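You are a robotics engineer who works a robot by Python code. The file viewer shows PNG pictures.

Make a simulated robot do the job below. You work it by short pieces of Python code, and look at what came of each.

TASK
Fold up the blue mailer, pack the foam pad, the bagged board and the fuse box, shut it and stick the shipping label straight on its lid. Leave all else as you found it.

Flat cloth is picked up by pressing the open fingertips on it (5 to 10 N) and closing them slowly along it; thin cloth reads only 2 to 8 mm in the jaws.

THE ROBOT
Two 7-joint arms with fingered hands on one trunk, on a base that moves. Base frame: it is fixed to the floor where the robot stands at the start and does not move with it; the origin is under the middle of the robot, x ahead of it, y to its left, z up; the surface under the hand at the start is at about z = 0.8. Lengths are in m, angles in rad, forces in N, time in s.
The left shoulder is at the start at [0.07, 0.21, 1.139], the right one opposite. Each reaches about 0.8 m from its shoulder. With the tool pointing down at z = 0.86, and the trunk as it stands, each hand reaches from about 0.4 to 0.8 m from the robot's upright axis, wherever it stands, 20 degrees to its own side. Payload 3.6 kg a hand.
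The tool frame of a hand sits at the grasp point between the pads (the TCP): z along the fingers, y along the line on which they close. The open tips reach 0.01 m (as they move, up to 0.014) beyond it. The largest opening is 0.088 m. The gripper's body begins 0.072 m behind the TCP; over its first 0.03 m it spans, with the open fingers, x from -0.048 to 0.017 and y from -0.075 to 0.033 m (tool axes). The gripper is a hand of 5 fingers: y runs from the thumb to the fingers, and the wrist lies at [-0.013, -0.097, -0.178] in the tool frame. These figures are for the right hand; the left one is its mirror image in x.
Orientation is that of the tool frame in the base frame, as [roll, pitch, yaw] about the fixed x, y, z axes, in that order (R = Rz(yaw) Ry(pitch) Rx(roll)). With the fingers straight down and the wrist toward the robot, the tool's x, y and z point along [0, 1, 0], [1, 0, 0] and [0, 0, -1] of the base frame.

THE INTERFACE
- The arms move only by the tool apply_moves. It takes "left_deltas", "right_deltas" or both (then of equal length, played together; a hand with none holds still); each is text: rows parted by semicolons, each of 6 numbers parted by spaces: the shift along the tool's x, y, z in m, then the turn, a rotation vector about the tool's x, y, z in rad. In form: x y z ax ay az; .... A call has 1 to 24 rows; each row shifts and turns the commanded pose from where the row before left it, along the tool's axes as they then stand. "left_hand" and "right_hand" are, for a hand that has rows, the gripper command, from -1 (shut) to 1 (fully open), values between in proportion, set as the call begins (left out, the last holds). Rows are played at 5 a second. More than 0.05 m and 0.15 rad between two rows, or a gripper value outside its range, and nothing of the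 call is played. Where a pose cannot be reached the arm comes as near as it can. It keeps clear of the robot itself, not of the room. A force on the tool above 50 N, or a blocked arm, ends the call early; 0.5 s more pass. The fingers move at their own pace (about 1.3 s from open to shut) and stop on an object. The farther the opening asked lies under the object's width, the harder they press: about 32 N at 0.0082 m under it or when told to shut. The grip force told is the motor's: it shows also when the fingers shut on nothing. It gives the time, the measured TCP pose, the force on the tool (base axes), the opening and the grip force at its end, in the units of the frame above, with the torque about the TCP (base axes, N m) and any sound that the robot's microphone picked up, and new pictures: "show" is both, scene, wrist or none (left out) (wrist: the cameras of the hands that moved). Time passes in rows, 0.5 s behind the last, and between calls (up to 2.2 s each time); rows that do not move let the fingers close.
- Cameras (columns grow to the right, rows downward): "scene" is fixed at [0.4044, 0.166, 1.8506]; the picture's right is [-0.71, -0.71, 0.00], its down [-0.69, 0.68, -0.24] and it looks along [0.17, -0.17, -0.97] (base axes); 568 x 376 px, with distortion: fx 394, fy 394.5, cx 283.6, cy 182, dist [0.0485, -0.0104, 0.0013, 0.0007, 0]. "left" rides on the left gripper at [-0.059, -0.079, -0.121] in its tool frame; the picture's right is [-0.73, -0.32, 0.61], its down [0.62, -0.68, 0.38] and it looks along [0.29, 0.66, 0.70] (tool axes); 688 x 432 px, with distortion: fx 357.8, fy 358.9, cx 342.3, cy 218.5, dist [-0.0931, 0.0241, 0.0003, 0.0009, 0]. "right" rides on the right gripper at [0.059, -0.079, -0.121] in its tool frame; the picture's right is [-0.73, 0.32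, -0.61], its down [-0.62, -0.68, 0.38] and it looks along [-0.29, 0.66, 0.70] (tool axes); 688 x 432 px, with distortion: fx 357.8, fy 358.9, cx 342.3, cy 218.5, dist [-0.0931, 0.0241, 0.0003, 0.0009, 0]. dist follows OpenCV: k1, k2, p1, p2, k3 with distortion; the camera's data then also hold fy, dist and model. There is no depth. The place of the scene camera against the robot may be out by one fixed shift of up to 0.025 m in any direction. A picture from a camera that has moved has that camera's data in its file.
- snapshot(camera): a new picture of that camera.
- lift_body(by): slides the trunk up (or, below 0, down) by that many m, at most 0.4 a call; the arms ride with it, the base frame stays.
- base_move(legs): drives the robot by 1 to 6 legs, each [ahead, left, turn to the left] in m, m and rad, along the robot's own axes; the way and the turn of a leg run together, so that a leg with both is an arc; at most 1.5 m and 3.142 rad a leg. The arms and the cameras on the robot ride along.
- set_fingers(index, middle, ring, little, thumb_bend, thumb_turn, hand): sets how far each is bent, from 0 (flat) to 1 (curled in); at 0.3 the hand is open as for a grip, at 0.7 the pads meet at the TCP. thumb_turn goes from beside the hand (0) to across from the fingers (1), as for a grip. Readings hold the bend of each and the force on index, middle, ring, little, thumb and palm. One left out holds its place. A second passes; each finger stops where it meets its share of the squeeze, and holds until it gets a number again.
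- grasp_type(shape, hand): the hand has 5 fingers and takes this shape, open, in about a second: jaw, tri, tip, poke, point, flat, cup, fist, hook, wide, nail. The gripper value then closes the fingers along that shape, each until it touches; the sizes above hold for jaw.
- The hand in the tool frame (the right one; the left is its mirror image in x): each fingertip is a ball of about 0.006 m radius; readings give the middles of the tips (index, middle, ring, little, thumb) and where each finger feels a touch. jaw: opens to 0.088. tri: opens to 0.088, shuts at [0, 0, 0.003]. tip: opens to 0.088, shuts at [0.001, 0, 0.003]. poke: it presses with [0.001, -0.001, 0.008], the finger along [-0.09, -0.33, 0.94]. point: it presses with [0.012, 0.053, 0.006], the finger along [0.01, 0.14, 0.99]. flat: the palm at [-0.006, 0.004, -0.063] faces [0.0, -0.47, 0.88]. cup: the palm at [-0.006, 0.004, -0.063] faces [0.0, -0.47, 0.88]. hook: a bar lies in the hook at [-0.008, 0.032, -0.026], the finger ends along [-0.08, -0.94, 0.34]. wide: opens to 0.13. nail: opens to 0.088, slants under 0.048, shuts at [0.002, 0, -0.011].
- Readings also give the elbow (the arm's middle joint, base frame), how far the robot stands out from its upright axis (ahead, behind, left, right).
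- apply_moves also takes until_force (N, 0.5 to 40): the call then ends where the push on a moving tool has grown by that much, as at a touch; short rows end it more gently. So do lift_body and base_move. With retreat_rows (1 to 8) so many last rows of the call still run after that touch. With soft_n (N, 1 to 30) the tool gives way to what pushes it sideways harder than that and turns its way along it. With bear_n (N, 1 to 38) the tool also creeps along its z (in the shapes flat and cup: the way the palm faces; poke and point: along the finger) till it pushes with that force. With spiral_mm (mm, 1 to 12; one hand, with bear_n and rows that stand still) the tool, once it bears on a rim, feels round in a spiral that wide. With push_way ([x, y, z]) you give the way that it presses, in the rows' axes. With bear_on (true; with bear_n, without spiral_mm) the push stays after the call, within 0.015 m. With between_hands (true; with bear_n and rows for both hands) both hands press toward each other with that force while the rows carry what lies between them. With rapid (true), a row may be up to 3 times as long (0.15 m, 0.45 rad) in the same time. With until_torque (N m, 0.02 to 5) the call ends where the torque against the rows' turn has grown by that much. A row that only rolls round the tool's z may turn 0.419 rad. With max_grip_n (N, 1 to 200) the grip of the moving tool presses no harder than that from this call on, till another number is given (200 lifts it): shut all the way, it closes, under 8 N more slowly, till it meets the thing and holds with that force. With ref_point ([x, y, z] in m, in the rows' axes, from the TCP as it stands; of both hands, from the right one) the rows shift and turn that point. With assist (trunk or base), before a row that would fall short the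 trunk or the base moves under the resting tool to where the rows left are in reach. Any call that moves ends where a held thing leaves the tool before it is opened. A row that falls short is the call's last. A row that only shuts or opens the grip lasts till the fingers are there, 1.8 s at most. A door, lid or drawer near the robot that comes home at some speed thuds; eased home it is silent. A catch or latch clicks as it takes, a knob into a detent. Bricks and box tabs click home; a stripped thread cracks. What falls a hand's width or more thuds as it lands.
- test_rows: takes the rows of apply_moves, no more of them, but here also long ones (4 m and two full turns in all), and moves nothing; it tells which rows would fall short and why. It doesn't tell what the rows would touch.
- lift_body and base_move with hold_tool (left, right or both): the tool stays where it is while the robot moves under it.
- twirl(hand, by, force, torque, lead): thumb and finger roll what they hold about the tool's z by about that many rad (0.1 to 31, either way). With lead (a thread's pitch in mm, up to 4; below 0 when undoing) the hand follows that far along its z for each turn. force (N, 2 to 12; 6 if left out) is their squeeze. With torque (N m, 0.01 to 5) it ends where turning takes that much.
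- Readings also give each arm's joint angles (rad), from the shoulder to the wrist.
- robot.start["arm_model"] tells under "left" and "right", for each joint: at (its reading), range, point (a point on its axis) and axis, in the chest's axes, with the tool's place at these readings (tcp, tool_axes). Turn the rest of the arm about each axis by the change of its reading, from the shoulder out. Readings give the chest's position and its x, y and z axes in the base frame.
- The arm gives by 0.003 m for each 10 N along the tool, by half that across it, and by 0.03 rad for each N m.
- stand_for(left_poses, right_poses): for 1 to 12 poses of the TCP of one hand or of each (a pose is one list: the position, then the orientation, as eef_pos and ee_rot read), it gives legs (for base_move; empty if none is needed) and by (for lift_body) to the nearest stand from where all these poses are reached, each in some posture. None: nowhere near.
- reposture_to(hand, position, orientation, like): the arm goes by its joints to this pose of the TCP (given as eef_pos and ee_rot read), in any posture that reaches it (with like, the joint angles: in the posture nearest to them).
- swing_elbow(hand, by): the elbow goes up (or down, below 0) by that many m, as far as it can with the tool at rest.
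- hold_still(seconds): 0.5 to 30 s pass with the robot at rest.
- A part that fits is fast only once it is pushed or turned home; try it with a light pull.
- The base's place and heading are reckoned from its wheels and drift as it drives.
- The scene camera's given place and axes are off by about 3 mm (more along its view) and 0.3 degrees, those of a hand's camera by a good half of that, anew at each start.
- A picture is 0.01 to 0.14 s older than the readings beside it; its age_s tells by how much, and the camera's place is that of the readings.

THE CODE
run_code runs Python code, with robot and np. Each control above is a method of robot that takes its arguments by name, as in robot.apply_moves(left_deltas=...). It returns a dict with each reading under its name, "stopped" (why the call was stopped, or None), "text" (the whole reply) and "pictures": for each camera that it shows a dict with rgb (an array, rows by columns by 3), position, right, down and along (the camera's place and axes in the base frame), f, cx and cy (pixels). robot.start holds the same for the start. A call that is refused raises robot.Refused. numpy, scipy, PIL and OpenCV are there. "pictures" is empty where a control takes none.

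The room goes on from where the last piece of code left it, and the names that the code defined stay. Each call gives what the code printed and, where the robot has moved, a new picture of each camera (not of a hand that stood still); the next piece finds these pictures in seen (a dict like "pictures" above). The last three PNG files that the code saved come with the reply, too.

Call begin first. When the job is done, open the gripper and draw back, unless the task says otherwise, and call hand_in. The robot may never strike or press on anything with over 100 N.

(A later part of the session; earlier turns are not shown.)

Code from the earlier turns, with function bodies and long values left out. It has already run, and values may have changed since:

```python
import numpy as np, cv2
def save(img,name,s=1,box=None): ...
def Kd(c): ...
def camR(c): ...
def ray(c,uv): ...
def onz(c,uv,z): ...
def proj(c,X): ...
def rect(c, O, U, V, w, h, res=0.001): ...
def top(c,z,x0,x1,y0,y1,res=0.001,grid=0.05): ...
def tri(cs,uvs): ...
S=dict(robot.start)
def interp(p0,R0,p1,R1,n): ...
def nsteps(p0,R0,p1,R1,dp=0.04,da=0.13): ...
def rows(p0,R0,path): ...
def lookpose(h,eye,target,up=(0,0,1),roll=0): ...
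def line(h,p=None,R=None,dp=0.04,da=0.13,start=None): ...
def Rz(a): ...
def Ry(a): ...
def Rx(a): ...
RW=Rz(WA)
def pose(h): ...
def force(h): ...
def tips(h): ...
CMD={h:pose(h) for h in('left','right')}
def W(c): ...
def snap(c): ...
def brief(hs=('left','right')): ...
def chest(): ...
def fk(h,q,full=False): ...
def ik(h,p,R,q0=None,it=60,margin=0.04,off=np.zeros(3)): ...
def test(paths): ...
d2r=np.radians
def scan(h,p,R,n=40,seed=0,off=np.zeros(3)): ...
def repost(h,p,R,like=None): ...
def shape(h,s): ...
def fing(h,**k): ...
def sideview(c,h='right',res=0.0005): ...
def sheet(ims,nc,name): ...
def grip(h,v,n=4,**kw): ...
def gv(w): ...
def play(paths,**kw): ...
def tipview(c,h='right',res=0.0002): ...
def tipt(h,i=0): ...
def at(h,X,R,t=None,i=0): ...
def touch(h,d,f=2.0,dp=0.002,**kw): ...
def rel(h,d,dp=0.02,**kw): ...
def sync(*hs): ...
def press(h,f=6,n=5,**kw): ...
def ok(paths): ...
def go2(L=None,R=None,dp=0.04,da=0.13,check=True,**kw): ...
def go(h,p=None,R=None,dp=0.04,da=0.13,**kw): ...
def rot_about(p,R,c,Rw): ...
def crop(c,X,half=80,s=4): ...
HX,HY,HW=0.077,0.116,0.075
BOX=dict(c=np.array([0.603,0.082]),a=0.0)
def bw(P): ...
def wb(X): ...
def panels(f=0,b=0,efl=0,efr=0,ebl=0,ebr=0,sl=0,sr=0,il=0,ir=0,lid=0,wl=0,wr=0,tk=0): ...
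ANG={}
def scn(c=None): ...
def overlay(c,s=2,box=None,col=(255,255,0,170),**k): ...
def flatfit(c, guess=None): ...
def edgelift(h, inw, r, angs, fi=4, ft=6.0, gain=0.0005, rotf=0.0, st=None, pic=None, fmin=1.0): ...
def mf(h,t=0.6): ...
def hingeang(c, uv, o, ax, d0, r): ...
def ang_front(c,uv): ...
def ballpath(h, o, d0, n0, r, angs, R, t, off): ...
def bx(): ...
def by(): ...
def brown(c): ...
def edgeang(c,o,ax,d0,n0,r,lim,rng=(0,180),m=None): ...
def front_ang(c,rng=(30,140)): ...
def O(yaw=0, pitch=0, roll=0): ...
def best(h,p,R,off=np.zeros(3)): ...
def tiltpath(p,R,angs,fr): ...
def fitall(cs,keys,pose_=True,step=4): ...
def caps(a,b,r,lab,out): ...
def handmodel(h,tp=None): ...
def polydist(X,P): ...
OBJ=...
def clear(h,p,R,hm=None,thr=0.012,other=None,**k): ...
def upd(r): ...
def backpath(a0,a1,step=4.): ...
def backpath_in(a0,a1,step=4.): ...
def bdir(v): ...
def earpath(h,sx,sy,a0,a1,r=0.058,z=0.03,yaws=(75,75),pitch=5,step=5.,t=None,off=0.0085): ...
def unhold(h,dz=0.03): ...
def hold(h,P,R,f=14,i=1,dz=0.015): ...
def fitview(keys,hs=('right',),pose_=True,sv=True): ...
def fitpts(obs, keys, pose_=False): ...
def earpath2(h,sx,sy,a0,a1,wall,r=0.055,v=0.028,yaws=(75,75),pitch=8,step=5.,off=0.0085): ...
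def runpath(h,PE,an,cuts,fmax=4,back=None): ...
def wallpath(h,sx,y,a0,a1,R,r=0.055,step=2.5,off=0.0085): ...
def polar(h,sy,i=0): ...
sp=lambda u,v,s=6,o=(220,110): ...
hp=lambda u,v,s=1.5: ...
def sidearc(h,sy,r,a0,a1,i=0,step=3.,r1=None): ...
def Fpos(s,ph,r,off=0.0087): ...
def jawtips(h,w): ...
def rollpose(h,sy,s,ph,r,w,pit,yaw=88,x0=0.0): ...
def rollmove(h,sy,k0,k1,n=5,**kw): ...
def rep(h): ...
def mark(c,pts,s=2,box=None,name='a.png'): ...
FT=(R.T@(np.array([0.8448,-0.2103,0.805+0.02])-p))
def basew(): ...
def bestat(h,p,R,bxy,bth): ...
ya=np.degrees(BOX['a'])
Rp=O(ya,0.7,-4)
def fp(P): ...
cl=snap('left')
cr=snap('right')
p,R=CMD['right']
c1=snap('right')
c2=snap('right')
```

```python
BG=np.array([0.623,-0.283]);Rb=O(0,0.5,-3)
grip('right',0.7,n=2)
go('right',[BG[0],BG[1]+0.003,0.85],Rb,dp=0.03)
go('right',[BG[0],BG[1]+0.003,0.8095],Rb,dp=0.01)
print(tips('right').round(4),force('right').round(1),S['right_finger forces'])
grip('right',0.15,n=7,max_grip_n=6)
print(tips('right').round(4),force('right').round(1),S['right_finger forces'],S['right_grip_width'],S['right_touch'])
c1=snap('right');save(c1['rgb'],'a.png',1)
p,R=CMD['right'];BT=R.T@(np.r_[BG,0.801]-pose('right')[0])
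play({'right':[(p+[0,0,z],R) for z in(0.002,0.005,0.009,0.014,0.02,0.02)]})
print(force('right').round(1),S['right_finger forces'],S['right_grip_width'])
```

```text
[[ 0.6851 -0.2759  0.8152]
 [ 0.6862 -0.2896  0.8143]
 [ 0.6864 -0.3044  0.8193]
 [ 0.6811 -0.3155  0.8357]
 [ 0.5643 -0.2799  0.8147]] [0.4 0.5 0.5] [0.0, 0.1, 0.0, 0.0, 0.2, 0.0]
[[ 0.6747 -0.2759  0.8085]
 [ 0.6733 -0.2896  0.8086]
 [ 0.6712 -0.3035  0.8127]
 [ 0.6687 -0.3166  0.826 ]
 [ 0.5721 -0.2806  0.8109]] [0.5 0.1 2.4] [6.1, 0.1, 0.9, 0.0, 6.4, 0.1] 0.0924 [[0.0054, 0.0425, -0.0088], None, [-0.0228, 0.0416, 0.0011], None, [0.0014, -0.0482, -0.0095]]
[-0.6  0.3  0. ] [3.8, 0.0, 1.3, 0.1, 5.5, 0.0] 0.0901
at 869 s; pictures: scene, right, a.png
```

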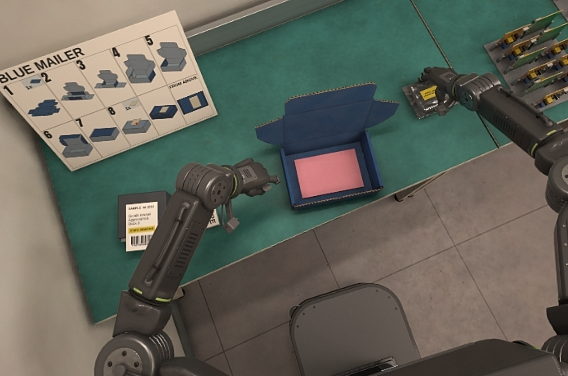

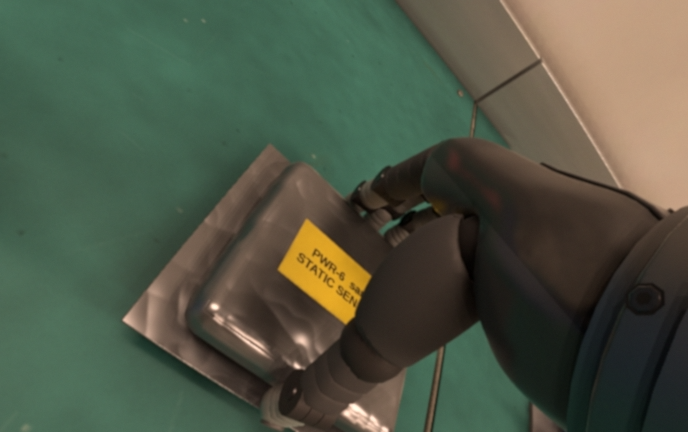

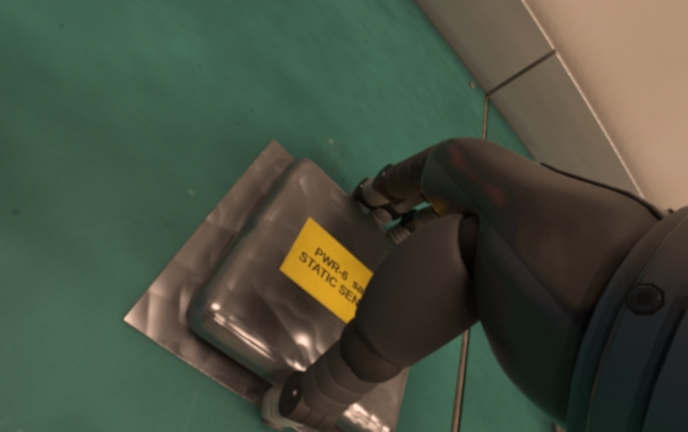

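```python
def ylab(c):
    rgb=c['rgb'].astype(int);m=((rgb[...,0]>150)&(rgb[...,1]>110)&(rgb[...,2]<80)).astype(np.uint8)
    n,l,st,ce=cv2.connectedComponentsWithStats(m);i=1+st[1:,4].argmax();return st[i],ce[i].round(1)
print(ylab(c1));print(ylab(snap('right')))
for k in range(2):
    upd(robot.hold_still(seconds=3));print(ylab(snap('right')),S['right_finger forces'],S['right_grip_width'],S['right_touch'],S['right_wrist_force'])
```

```text
(array([ 281,  218,   91,  104, 4319], dtype=int32), array([325.5, 269.9]))
(array([ 279,  219,   91,  105, 4484], dtype=int32), array([323.8, 271.3]))
(array([ 281,  218,   90,  106, 4471], dtype=int32), array([325.4, 270.7])) [3.3, 0.0, 1.5, 0.0, 4.9, 0.1] 0.0888 [[0.0051, 0.0424, -0.0073], None, [-0.0228, 0.0417, 0.0001], None, [0.0015, -0.0485, -0.0091]] [-0.6, -0.1, -0.6]
(array([ 278,  218,   93,  105, 4577], dtype=int32), array([324.1, 270.6])) [5.1, 0.8, 1.7, 0.0, 8.2, 0.0] 0.0887 [[0.0055, 0.0429, -0.0059], [-0.0096, 0.0417, 0.0033], [-0.0233, 0.0425, 0.0001], None, [0.001, -0.0471, -0.008]] [-0.3, -0.4, -0.2]
at 875 s; pictures: scene
```

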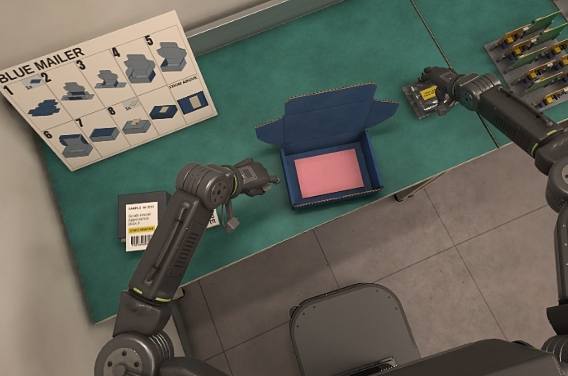

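```python
Rp=O(ya,0.5,-3)
def fp(P): return bw(P)-Rp@BT
go('right',[0.53,-0.25,0.835],O(-6,0.5,-3),dp=0.02)
go('right',fp([-0.005,-0.215,0.092]),Rp,dp=0.02)
print(ylab(snap('right')),S['right_finger forces'])
go('right',fp([0.0,-0.026,0.092]),Rp,dp=0.02)
go('right',fp([0.001,-0.026,0.03]),Rp,dp=0.012)
print(ylab(snap('right')),S['right_finger forces'],force('right').round(1))
cl=snap('left');save(cl['rgb'],'a.png',3,(180,0,600,260))
```

```text
(array([ 278,  219,   84,  103, 3934], dtype=int32), array([320.9, 269.4])) [4.6, 1.4, 1.6, 0.1, 8.0, 0.0]
(array([ 277,  219,   77,   98, 3527], dtype=int32), array([315.8, 267.2])) [4.4, 1.4, 1.5, 0.0, 7.7, 0.0] [-0.1  0.4  0.3]
at 885 s; pictures: scene, right, a.png
```

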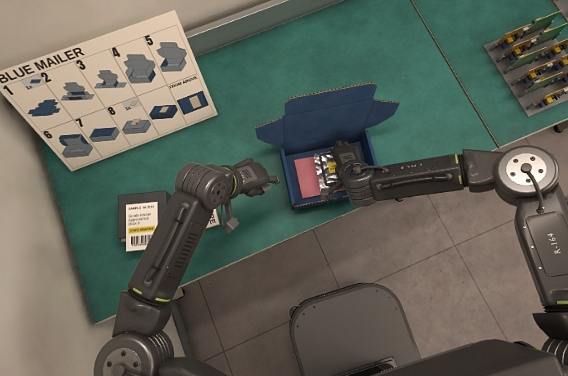

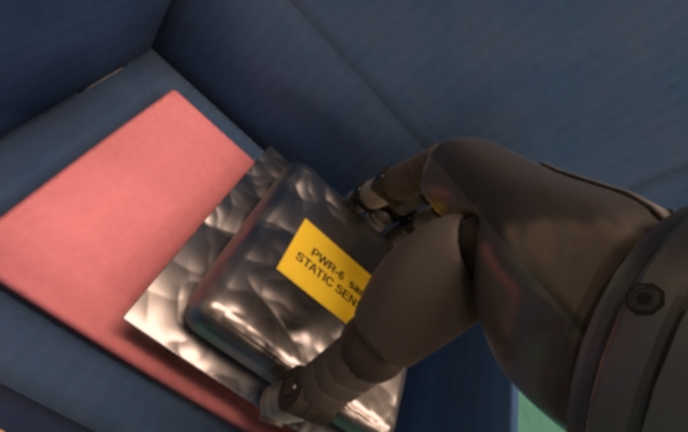

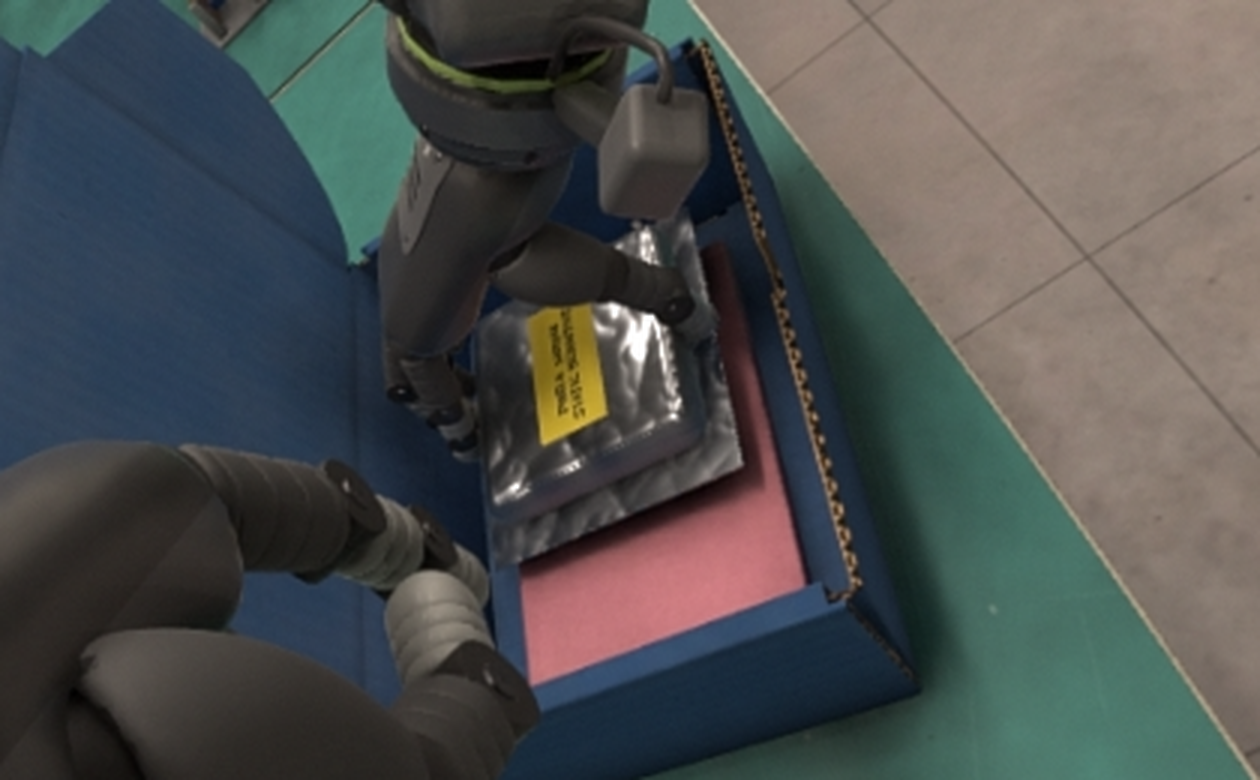

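```python
rel('right',bdir([-0.001,-0.002,0]))
touch('right',[0,0,-0.028],2,0.002)
print(wb(pose('right')[0]+pose('right')[1]@BT),force('right').round(1),S['right_finger forces'])
p,R=CMD['right']
play({'right':[(p,R)]*4},right_hand=0.65)
print(force('right').round(1),S['right_finger forces'],S['right_grip_width'])
play({'right':line('right',p+[0,0,0.03],R,0.008)})
play({'right':line('right',p+[0,0,0.11]+bdir([-0.01,0,0]),R,0.02)})
c1=snap('right');save(c1['rgb'],'a.png',1.5)
go('right',bw([-0.04,-0.22,0.16]),O(45),dp=0.03)
shape('left','wide');grip('left',0.55,n=3)
go('left',[0.47,0.45,0.90],O(-6),dp=0.03)
c2=snap('left');save(c2['rgb'],'b.png',2)
print(RW.T@np.array(S['left_elbow']))
```

```text
>> stopped in row 11 (right hand): the force on the tool changed by as much as was asked; the commanded pose now lies on the row's line, as far along as the tool got
[ 0.0008 -0.0271  0.014 ] [-0.4 -0.4  0.9] [4.4, 1.7, 1.8, 0.0, 7.7, 0.0]
[0.  0.8 0. ] [0.0, 0.0, 0.0, 0.0, 0.0, 0.0] 0.1069
[0.1568 0.6469 1.1673]
at 900 s; pictures: scene, right, left, a.png, b.png
```

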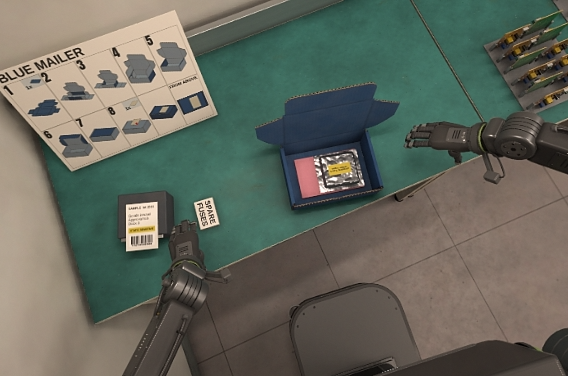

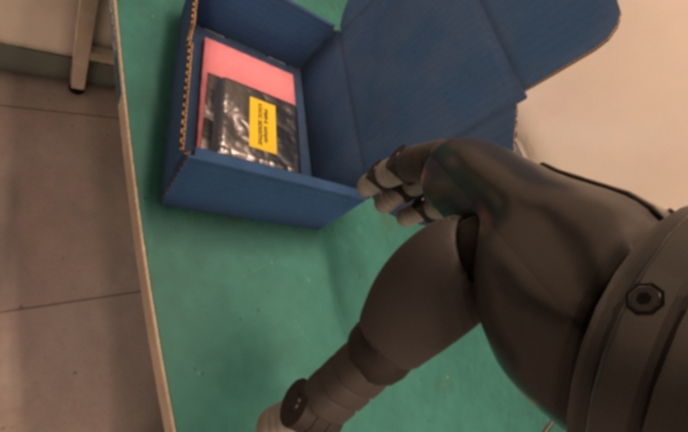

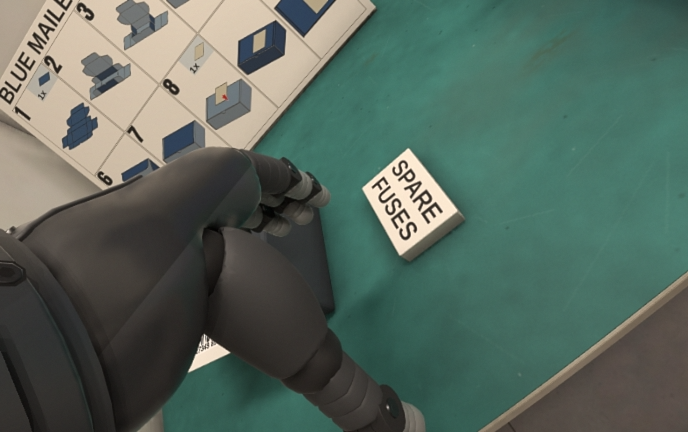

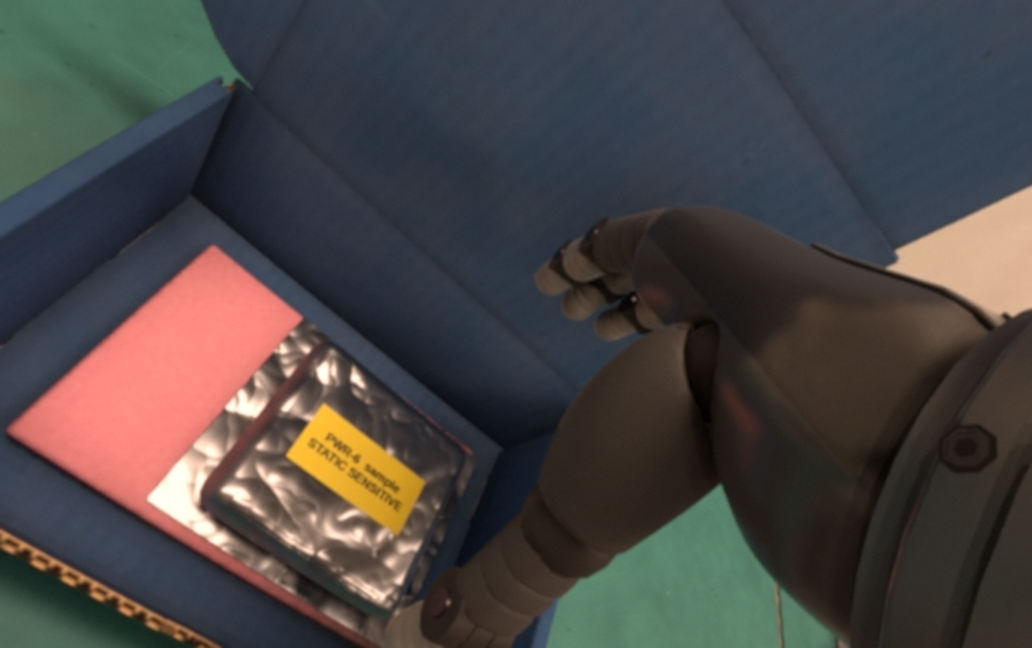

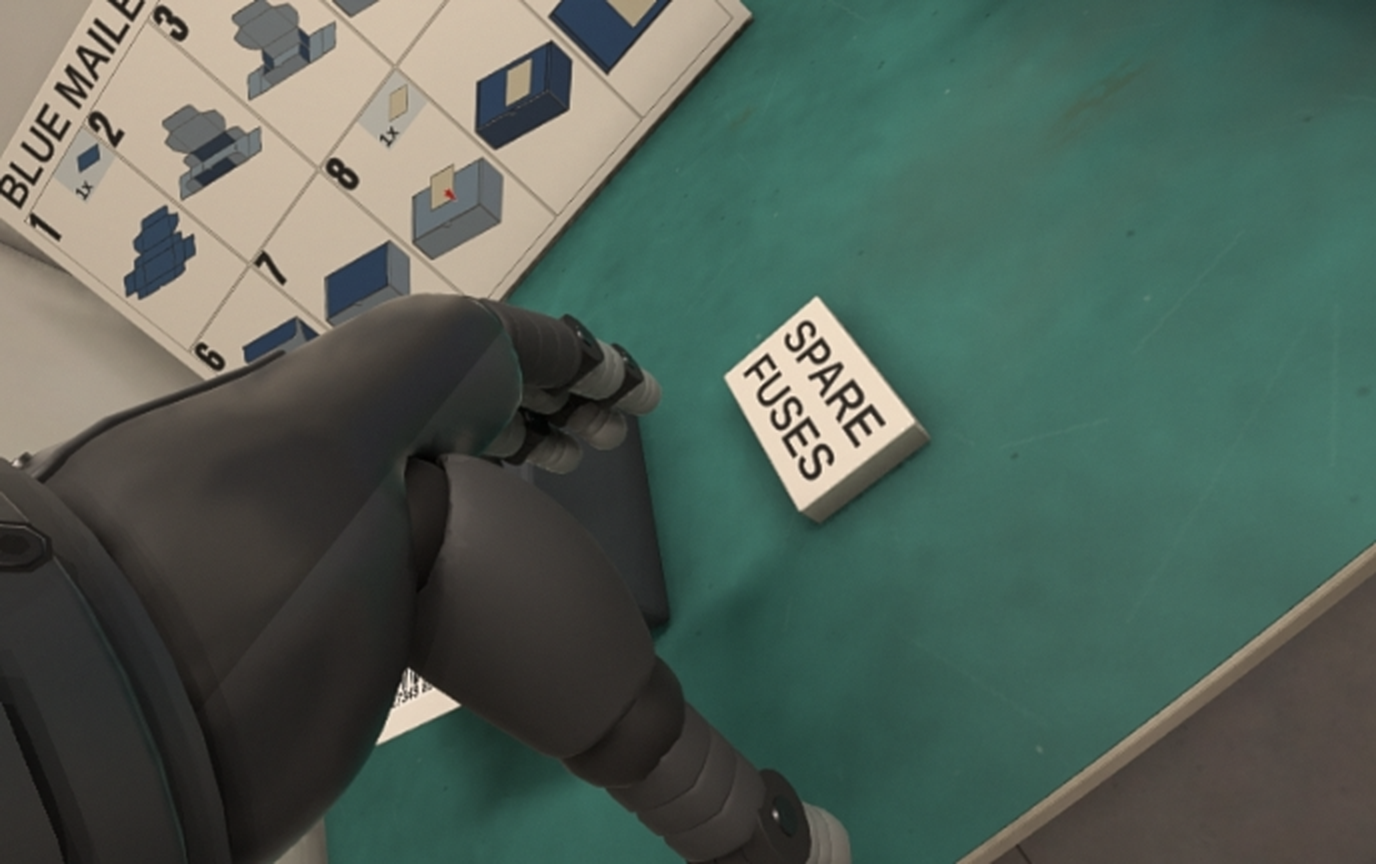

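```python
uv=np.array([[724,377],[818,296],[918,421],[800,511]])/2-0.25
print(onz(c2,np.array([[820,522],[931,438]])/2-.25,0.801))
for z in(0.817,0.821,0.825):
    P=onz(c2,uv,z);print(z,P[:,:2].round(4).tolist(),P.mean(0).round(4),[np.linalg.norm(P[i]-P[(i+1)%4]).round(4) for i in range(4)],np.degrees(np.arctan2(*(P[0]-P[3]+P[1]-P[2])[[1,0]])))
print(onz(c2,np.array([[668,625],[640,420]])/2-.25,0.801))
del OBJ['foam'],OBJ['bag']
cs=scn();top(cs,0.87,0.45,0.75,0.35,0.70,0.0005).save('a.png')
print(clear('left',np.array([0.564,0.417,0.812]),O(-6),thr=0.03))
```

```text
[[0.527  0.4444 0.801 ]
 [0.5213 0.3955 0.801 ]]
0.817 [[0.5994, 0.4364], [0.5935, 0.3867], [0.5196, 0.3949], [0.5256, 0.4446]] [0.5595 0.4157 0.817 ] [np.float64(0.05), np.float64(0.0743), np.float64(0.05), np.float64(0.0742)] -6.293674747398129
0.821 [[0.5952, 0.4358], [0.5895, 0.387], [0.5171, 0.395], [0.5229, 0.4437]] [0.5562 0.4154 0.821 ] [np.float64(0.0491), np.float64(0.0729), np.float64(0.0491), np.float64(0.0727)] -6.293674747398149
0.825 [[0.5911, 0.4351], [0.5855, 0.3873], [0.5145, 0.3951], [0.5202, 0.4429]] [0.5528 0.4151 0.825 ] [np.float64(0.0481), np.float64(0.0714), np.float64(0.0481), np.float64(0.0713)] -6.2936747473981205
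[[0.5394 0.5186 0.801 ]
 [0.6365 0.484  0.801 ]]
fuse/thumb1 3, table/middle2 5, disp/little0 17
at 900 s; pictures: a.png
```

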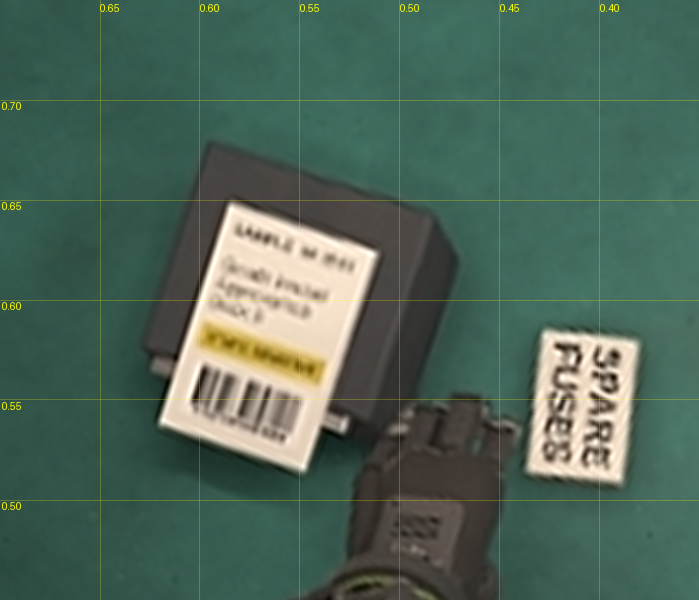

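```python
FB=np.array([0.5605,0.4158]);Rb=O(-6.3,0.5,2)
go('left',[0.50,0.412,0.90],Rb,dp=0.03)
go('left',[FB[0],FB[1]-0.003,0.86],Rb,dp=0.03)
go('left',[FB[0],FB[1]-0.003,0.8125],Rb,dp=0.01)
print(tips('left').round(4),force('left').round(1),S['left_finger forces'])
grip('left',-0.1,n=8,max_grip_n=7)
print(tips('left').round(4),force('left').round(1),S['left_finger forces'],S['left_grip_width'],S['left_touch'])
c1=snap('left');save(c1['rgb'],'a.png',1)
p,R=CMD['left'];UT=R.T@(np.r_[FB,0.801]-pose('left')[0])
play({'left':[(p+[0,0,z],R) for z in(0.002,0.005,0.009,0.014,0.02,0.02)]})
print(force('left').round(1),S['left_finger forces'],S['left_grip_width'])
```

```text
[[0.6178 0.4022 0.8156]
 [0.6189 0.4161 0.8147]
 [0.6215 0.4299 0.8192]
 [0.6201 0.4429 0.8352]
 [0.5052 0.4192 0.8145]] [ 0.2 -0.  -0.4] [0.0, 0.1, 0.1, 0.1, 0.1, 0.0]
[[0.6026 0.4031 0.8112]
 [0.6041 0.4173 0.8129]
 [0.6059 0.4307 0.8156]
 [0.603  0.4445 0.8267]
 [0.5179 0.4174 0.8109]] [0.7 1.  0.7] [2.6, 2.4, 1.3, 0.0, 6.4, 0.1] 0.0749 [[-0.0051, 0.037, 0.0011], [0.0087, 0.0364, 0.0036], [0.0229, 0.0362, -0.0001], None, [-0.0005, -0.0378, -0.0036]]
[-1.2  0.2 -0.9] [2.4, 2.2, 1.1, 0.0, 5.7, 0.1] 0.0739
at 908 s; pictures: scene, left, a.png
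```

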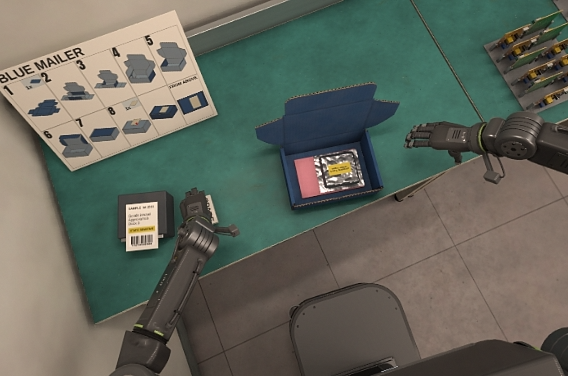

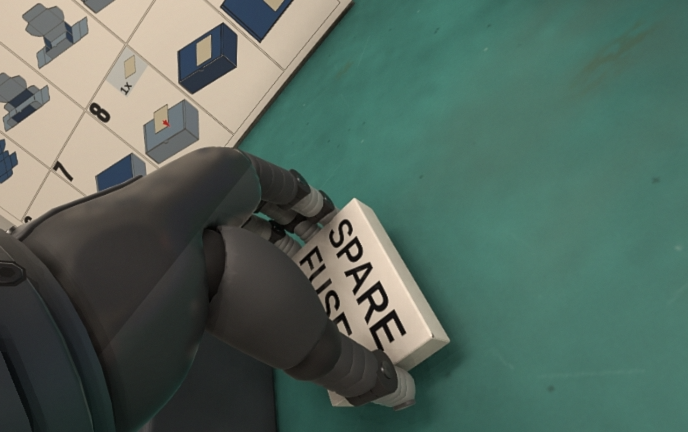

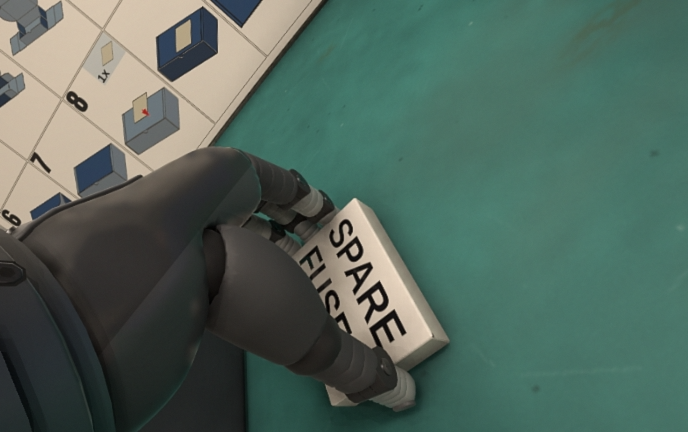

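```python
del OBJ['fuse']
Rp=O(ya,0.5,2)
def fp(P): return bw(P)-Rp@UT
for y in(0.055,0.058,0.061): print(y,clear('left',fp([0,y,0.012]),Rp),'|',clear('left',fp([0,y,0.05]),Rp))
go('left',[0.51,0.33,0.84],Rp,dp=0.02)
go('left',fp([-0.01,0.19,0.095]),Rp,dp=0.02)
go('left',fp([0,0.057,0.095]),Rp,dp=0.02)
print(S['left_finger forces'],S['left_joint angles'])
cl=snap('left');overlay(cl,2).save('a.png')
```

```text
0.055 innerl/little0 11 | 
0.058 innerl/little0 8, backearl/little0 11 | innerl/little2 11
0.061 innerl/little0 5, backearl/little0 8, sidel/little0 12 | innerl/little2 8, backearl/little2 11
[3.1, 1.9, 0.9, 0.0, 6.0, 0.0] [1.346, 0.483, -1.59, 1.724, 0.709, -1.274, 1.272]
at 913 s; pictures: scene, left, a.png
```

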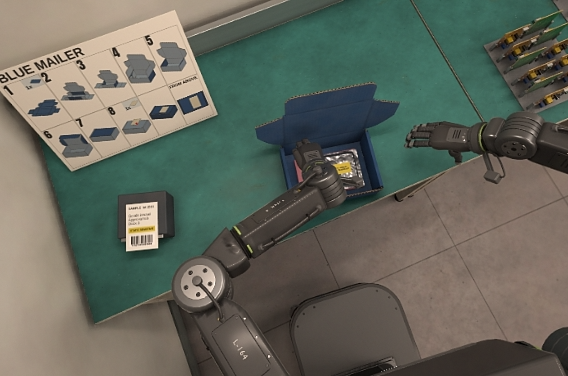

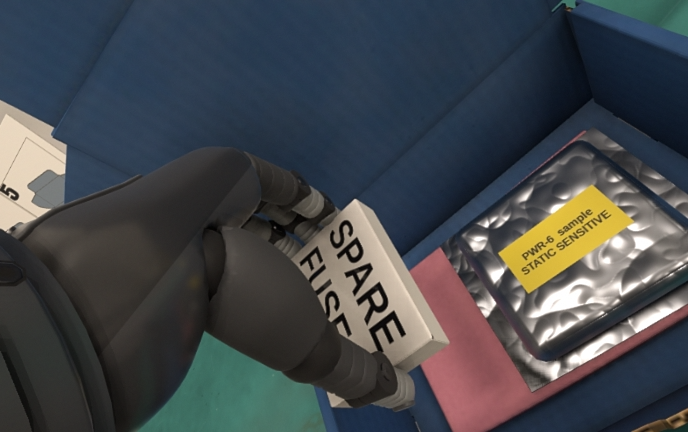

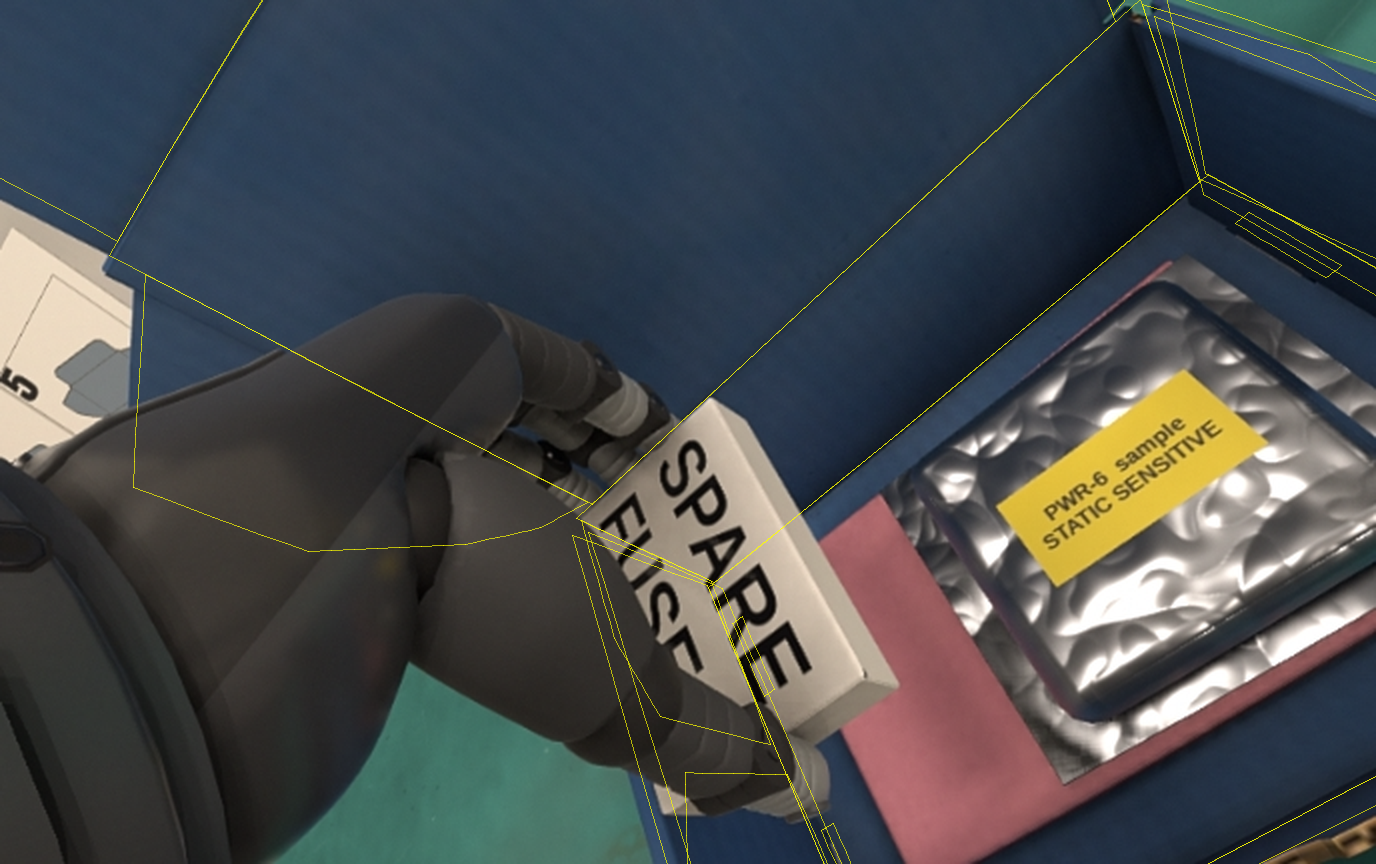

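```python
E=wb(onz(cl,np.array([[880,494],[1064,786]])/2-.25,0.8035+0.012));print(E)
yt=min(0.063,E[:,1].max()+0.027);print(yt)
go('left',fp([0.001,yt,0.025]),Rp,dp=0.012)
print(force('left').round(1),S['left_finger forces'])
touch('left',[0,0,-0.02],2,0.002)
print(wb(pose('left')[0]+pose('left')[1]@UT),force('left').round(1),S['left_finger forces'])
p,R=CMD['left']
play({'left':[(p,R)]*4},left_hand=0.5)
print(force('left').round(1),S['left_finger forces'],S['left_grip_width'])
play({'left':line('left',p+[0,0,0.03],R,0.008)})
play({'left':line('left',p+[0,0,0.12]+bdir([-0.03,0,0]),R,0.02)},max_grip_n=200)
cl=snap('left');save(cl['rgb'],'a.png',2)
```

```text
[[ 0.0541  0.0327  0.012 ]
 [-0.0488  0.035   0.012 ]]
0.062025546073477336
[-0.1  0.8  0.1] [3.1, 1.8, 0.9, 0.0, 5.7, 0.0]
>> stopped in row 10 (left hand): the force on the tool changed by as much as was asked; the commanded pose now lies on the row's line, as far along as the tool got
[0.0022 0.0613 0.0083] [ 0.7 -0.2  0.8] [2.8, 1.6, 1.0, 0.0, 5.5, 0.1]
[ 0.8 -0.3  0.3] [0.0, 0.0, 0.0, 0.1, 0.0, 0.0] 0.0974
at 924 s; pictures: scene, left, a.png
```

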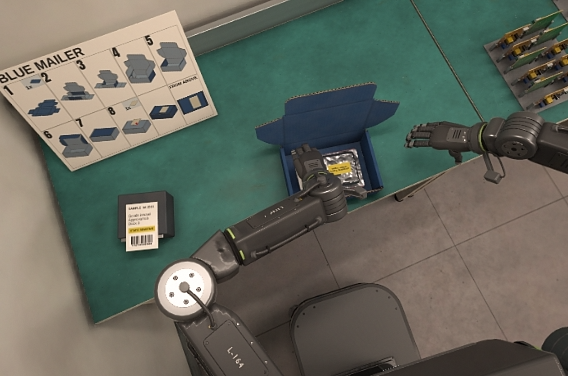

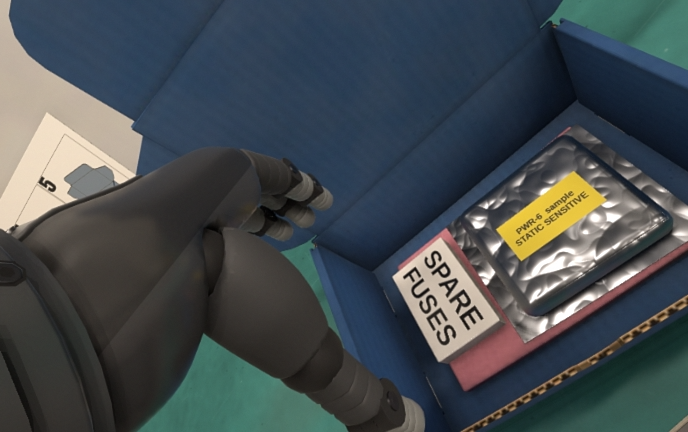

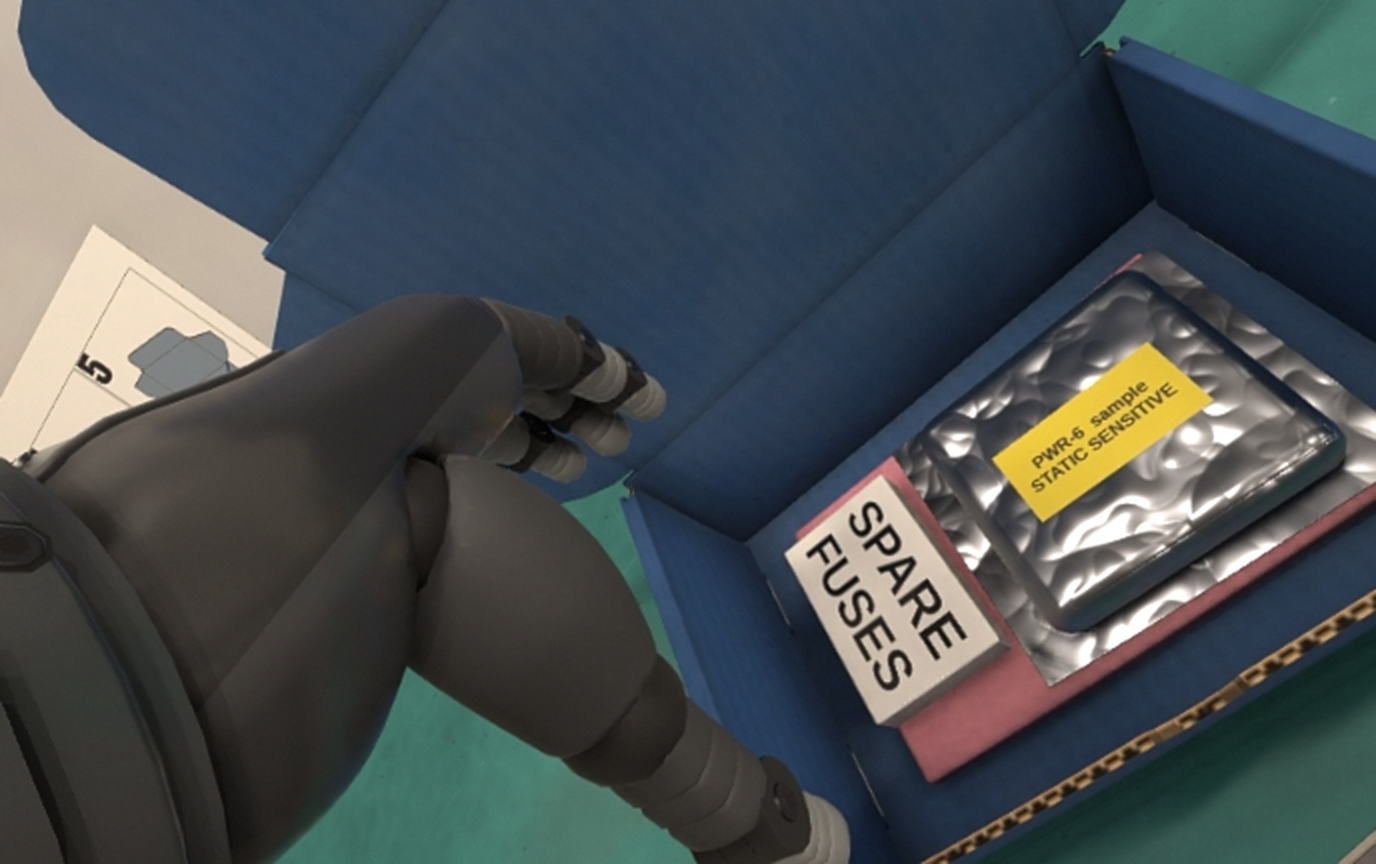

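```python
OBJ['content']=(list(bw([0,0,0])-[0.05,0.085,0]),list(bw([0,0,0.03])+[0.05,0.085,0]))
def chain(b=None,lid=None,tk=None,r=0.055):
    b=ANG['b'] if b is None else b;lid=ANG['lid'] if lid is None else lid;tk=ANG.get('tk',0) if tk is None else tk
    u=lambda a:np.array([np.cos(d2r(a)),0,np.sin(d2r(a))])
    H=np.array([HX,0,0])+HW*u(b);C=H+0.15*u(b+lid);return H,C,C+r*u(b+lid+tk)
go('left',bw([-0.03,0.16,0.17]),O(ya-40,10),dp=0.03)
shape('right','jaw');grip('right',gv(0.04),n=3,max_grip_n=200)
for tk,pi in[(0,10),(0,20),(30,50),(55,75),(80,80),(105,80)]:
    P=chain(tk=tk)[2]+[0,-0.02,0];R=O(ya,pi)
    print(tk,pi,P.round(3),best('right',bw(P),R),clear('right',bw(P),R,other=False,tk=tk))
for P,R in[([0.0,0.30,0.20],O(ya-60,30)),([0.03,0.30,0.20],O(ya-30,0,-60)),([0.03,0.30,0.22],O(ya,0,-80)),([0.06,0.30,0.24],O(ya-70,35))]:
    cpos=bw(P)+R@np.array([-0.059,-0.079,-0.121]);al=R@np.array([0.29,0.66,0.70])
    print(P,best('left',bw(P),R),wb(cpos).round(3),(Rz(-BOX['a'])@al).round(2))
```

```text
0 10 [ 0.101 -0.02   0.279] m 0.31 [ 1.95  0.28 -1.96  1.41  1.15 -1.1   1.4 ] 
0 20 [ 0.101 -0.02   0.279] m 0.23 [ 1.86  0.34 -1.88  1.55  0.83 -1.19  1.55] 
30 50 [ 0.073 -0.02   0.274] m 0.16 [ 0.72  0.16 -0.79  1.84 -0.54 -1.26  0.91] 
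55 75 [ 0.054 -0.02   0.26 ] m 0.46 [ 0.39  0.06 -0.67  1.77 -1.35 -0.78  1.3 ] 
80 80 [ 0.043 -0.02   0.239] m 0.33 [ 0.24 -0.07 -0.53  1.71 -1.79 -0.6   1.58] 
105 80 [ 0.042 -0.02   0.215] m 0.32 [ 0.21 -0.08 -0.51  1.66 -1.93 -0.6   1.72] 
[0.0, 0.3, 0.2] m 0.26 [ 0.91  0.97 -0.74  1.24  2.21 -1.15 -1.24] [-0.116  0.382  0.265] [ 0.71 -0.65 -0.28]
[0.03, 0.3, 0.2] FAIL 0.040 [ 1.42  0.77 -1.67  0.69  2.82 -1.37 -0.52] [-0.001  0.405  0.312] [ 0.34 -0.73 -0.6 ]
[0.03, 0.3, 0.22] m 0.34 [ 0.86  0.86 -0.71  0.99  2.47 -1.07 -0.05] [-0.049  0.409  0.299] [ 0.66 -0.64 -0.41]
[0.06, 0.3, 0.24] FAIL 0.011 [ 1.59  0.72 -1.92  0.61 -0.    1.37  1.43] [-0.041  0.406  0.294] [ 0.59 -0.79 -0.19]
at 929 s; pictures: scene, right, left
```

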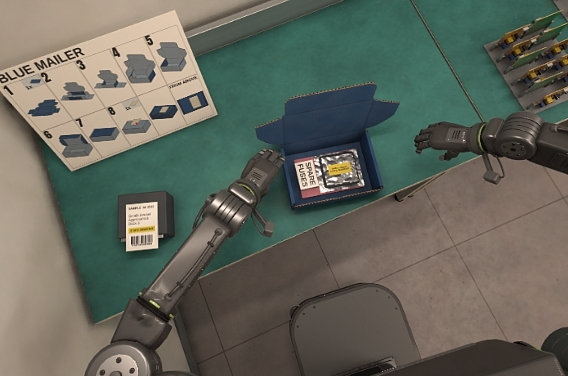

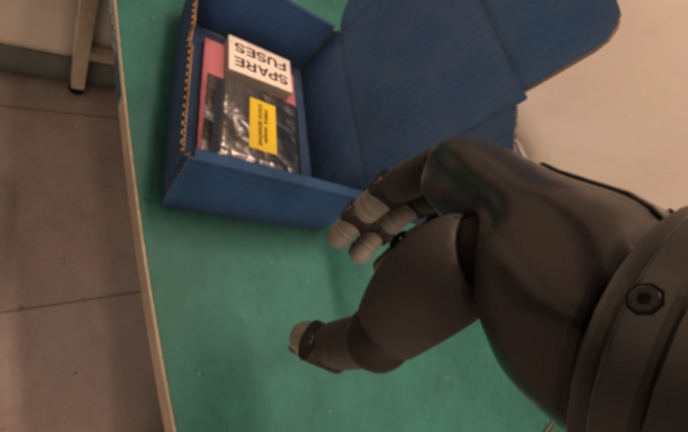

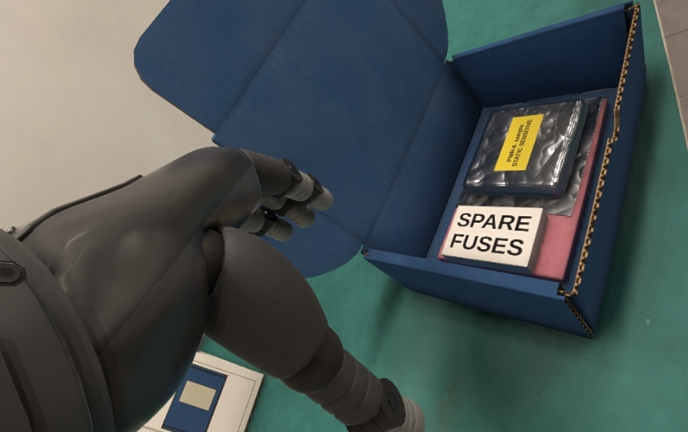

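```python
shape('left','jaw');grip('left',gv(0.06),n=2)
go('left',bw([-0.02,0.27,0.20]),O(ya-20,5,-30),dp=0.03)
go('left',bw([0.02,0.30,0.22]),O(ya,0,-80),dp=0.03)
print(S['left_joint angles'],RW.T@np.array(S['left_elbow']))
go('right',bw([-0.02,-0.16,0.32]),O(ya+20,15),dp=0.03)
go('right',bw([0.10,-0.02,0.335]),O(ya,15),dp=0.03)
print(S['right_joint angles'])
path=[(bw(chain(tk=tk)[2]+[0,-0.02,0]),O(ya,pi)) for tk,pi in zip(np.linspace(0,105,16),np.interp(np.linspace(0,105,16),[0,50,80,105],[15,65,72,72]))]
print(test({'right':path}))
cl=snap('left');cr=snap('right');overlay(cl,2).save('a.png');overlay(cr,1.5).save('b.png')
```

```text
[0.955, 0.981, -1.014, 1.072, 2.763, -0.981, -0.176] [0.264  0.5669 1.0875]
[2.005, 0.319, -1.885, 1.464, 1.1, -1.168, 1.398]
right hand would fall short: row 7, 8, 9, 10, 11, 12, 13, 14, 15, 16 (row 7: joint 3, 6 at its end (1 is at the shoulder); short by 0.005 m and 0.087 rad; another posture of the arm reaches the last pose; with assist the robot looks for a place from which the rows are in reach)
at 940 s; pictures: scene, right, left, a.png, b.png
```

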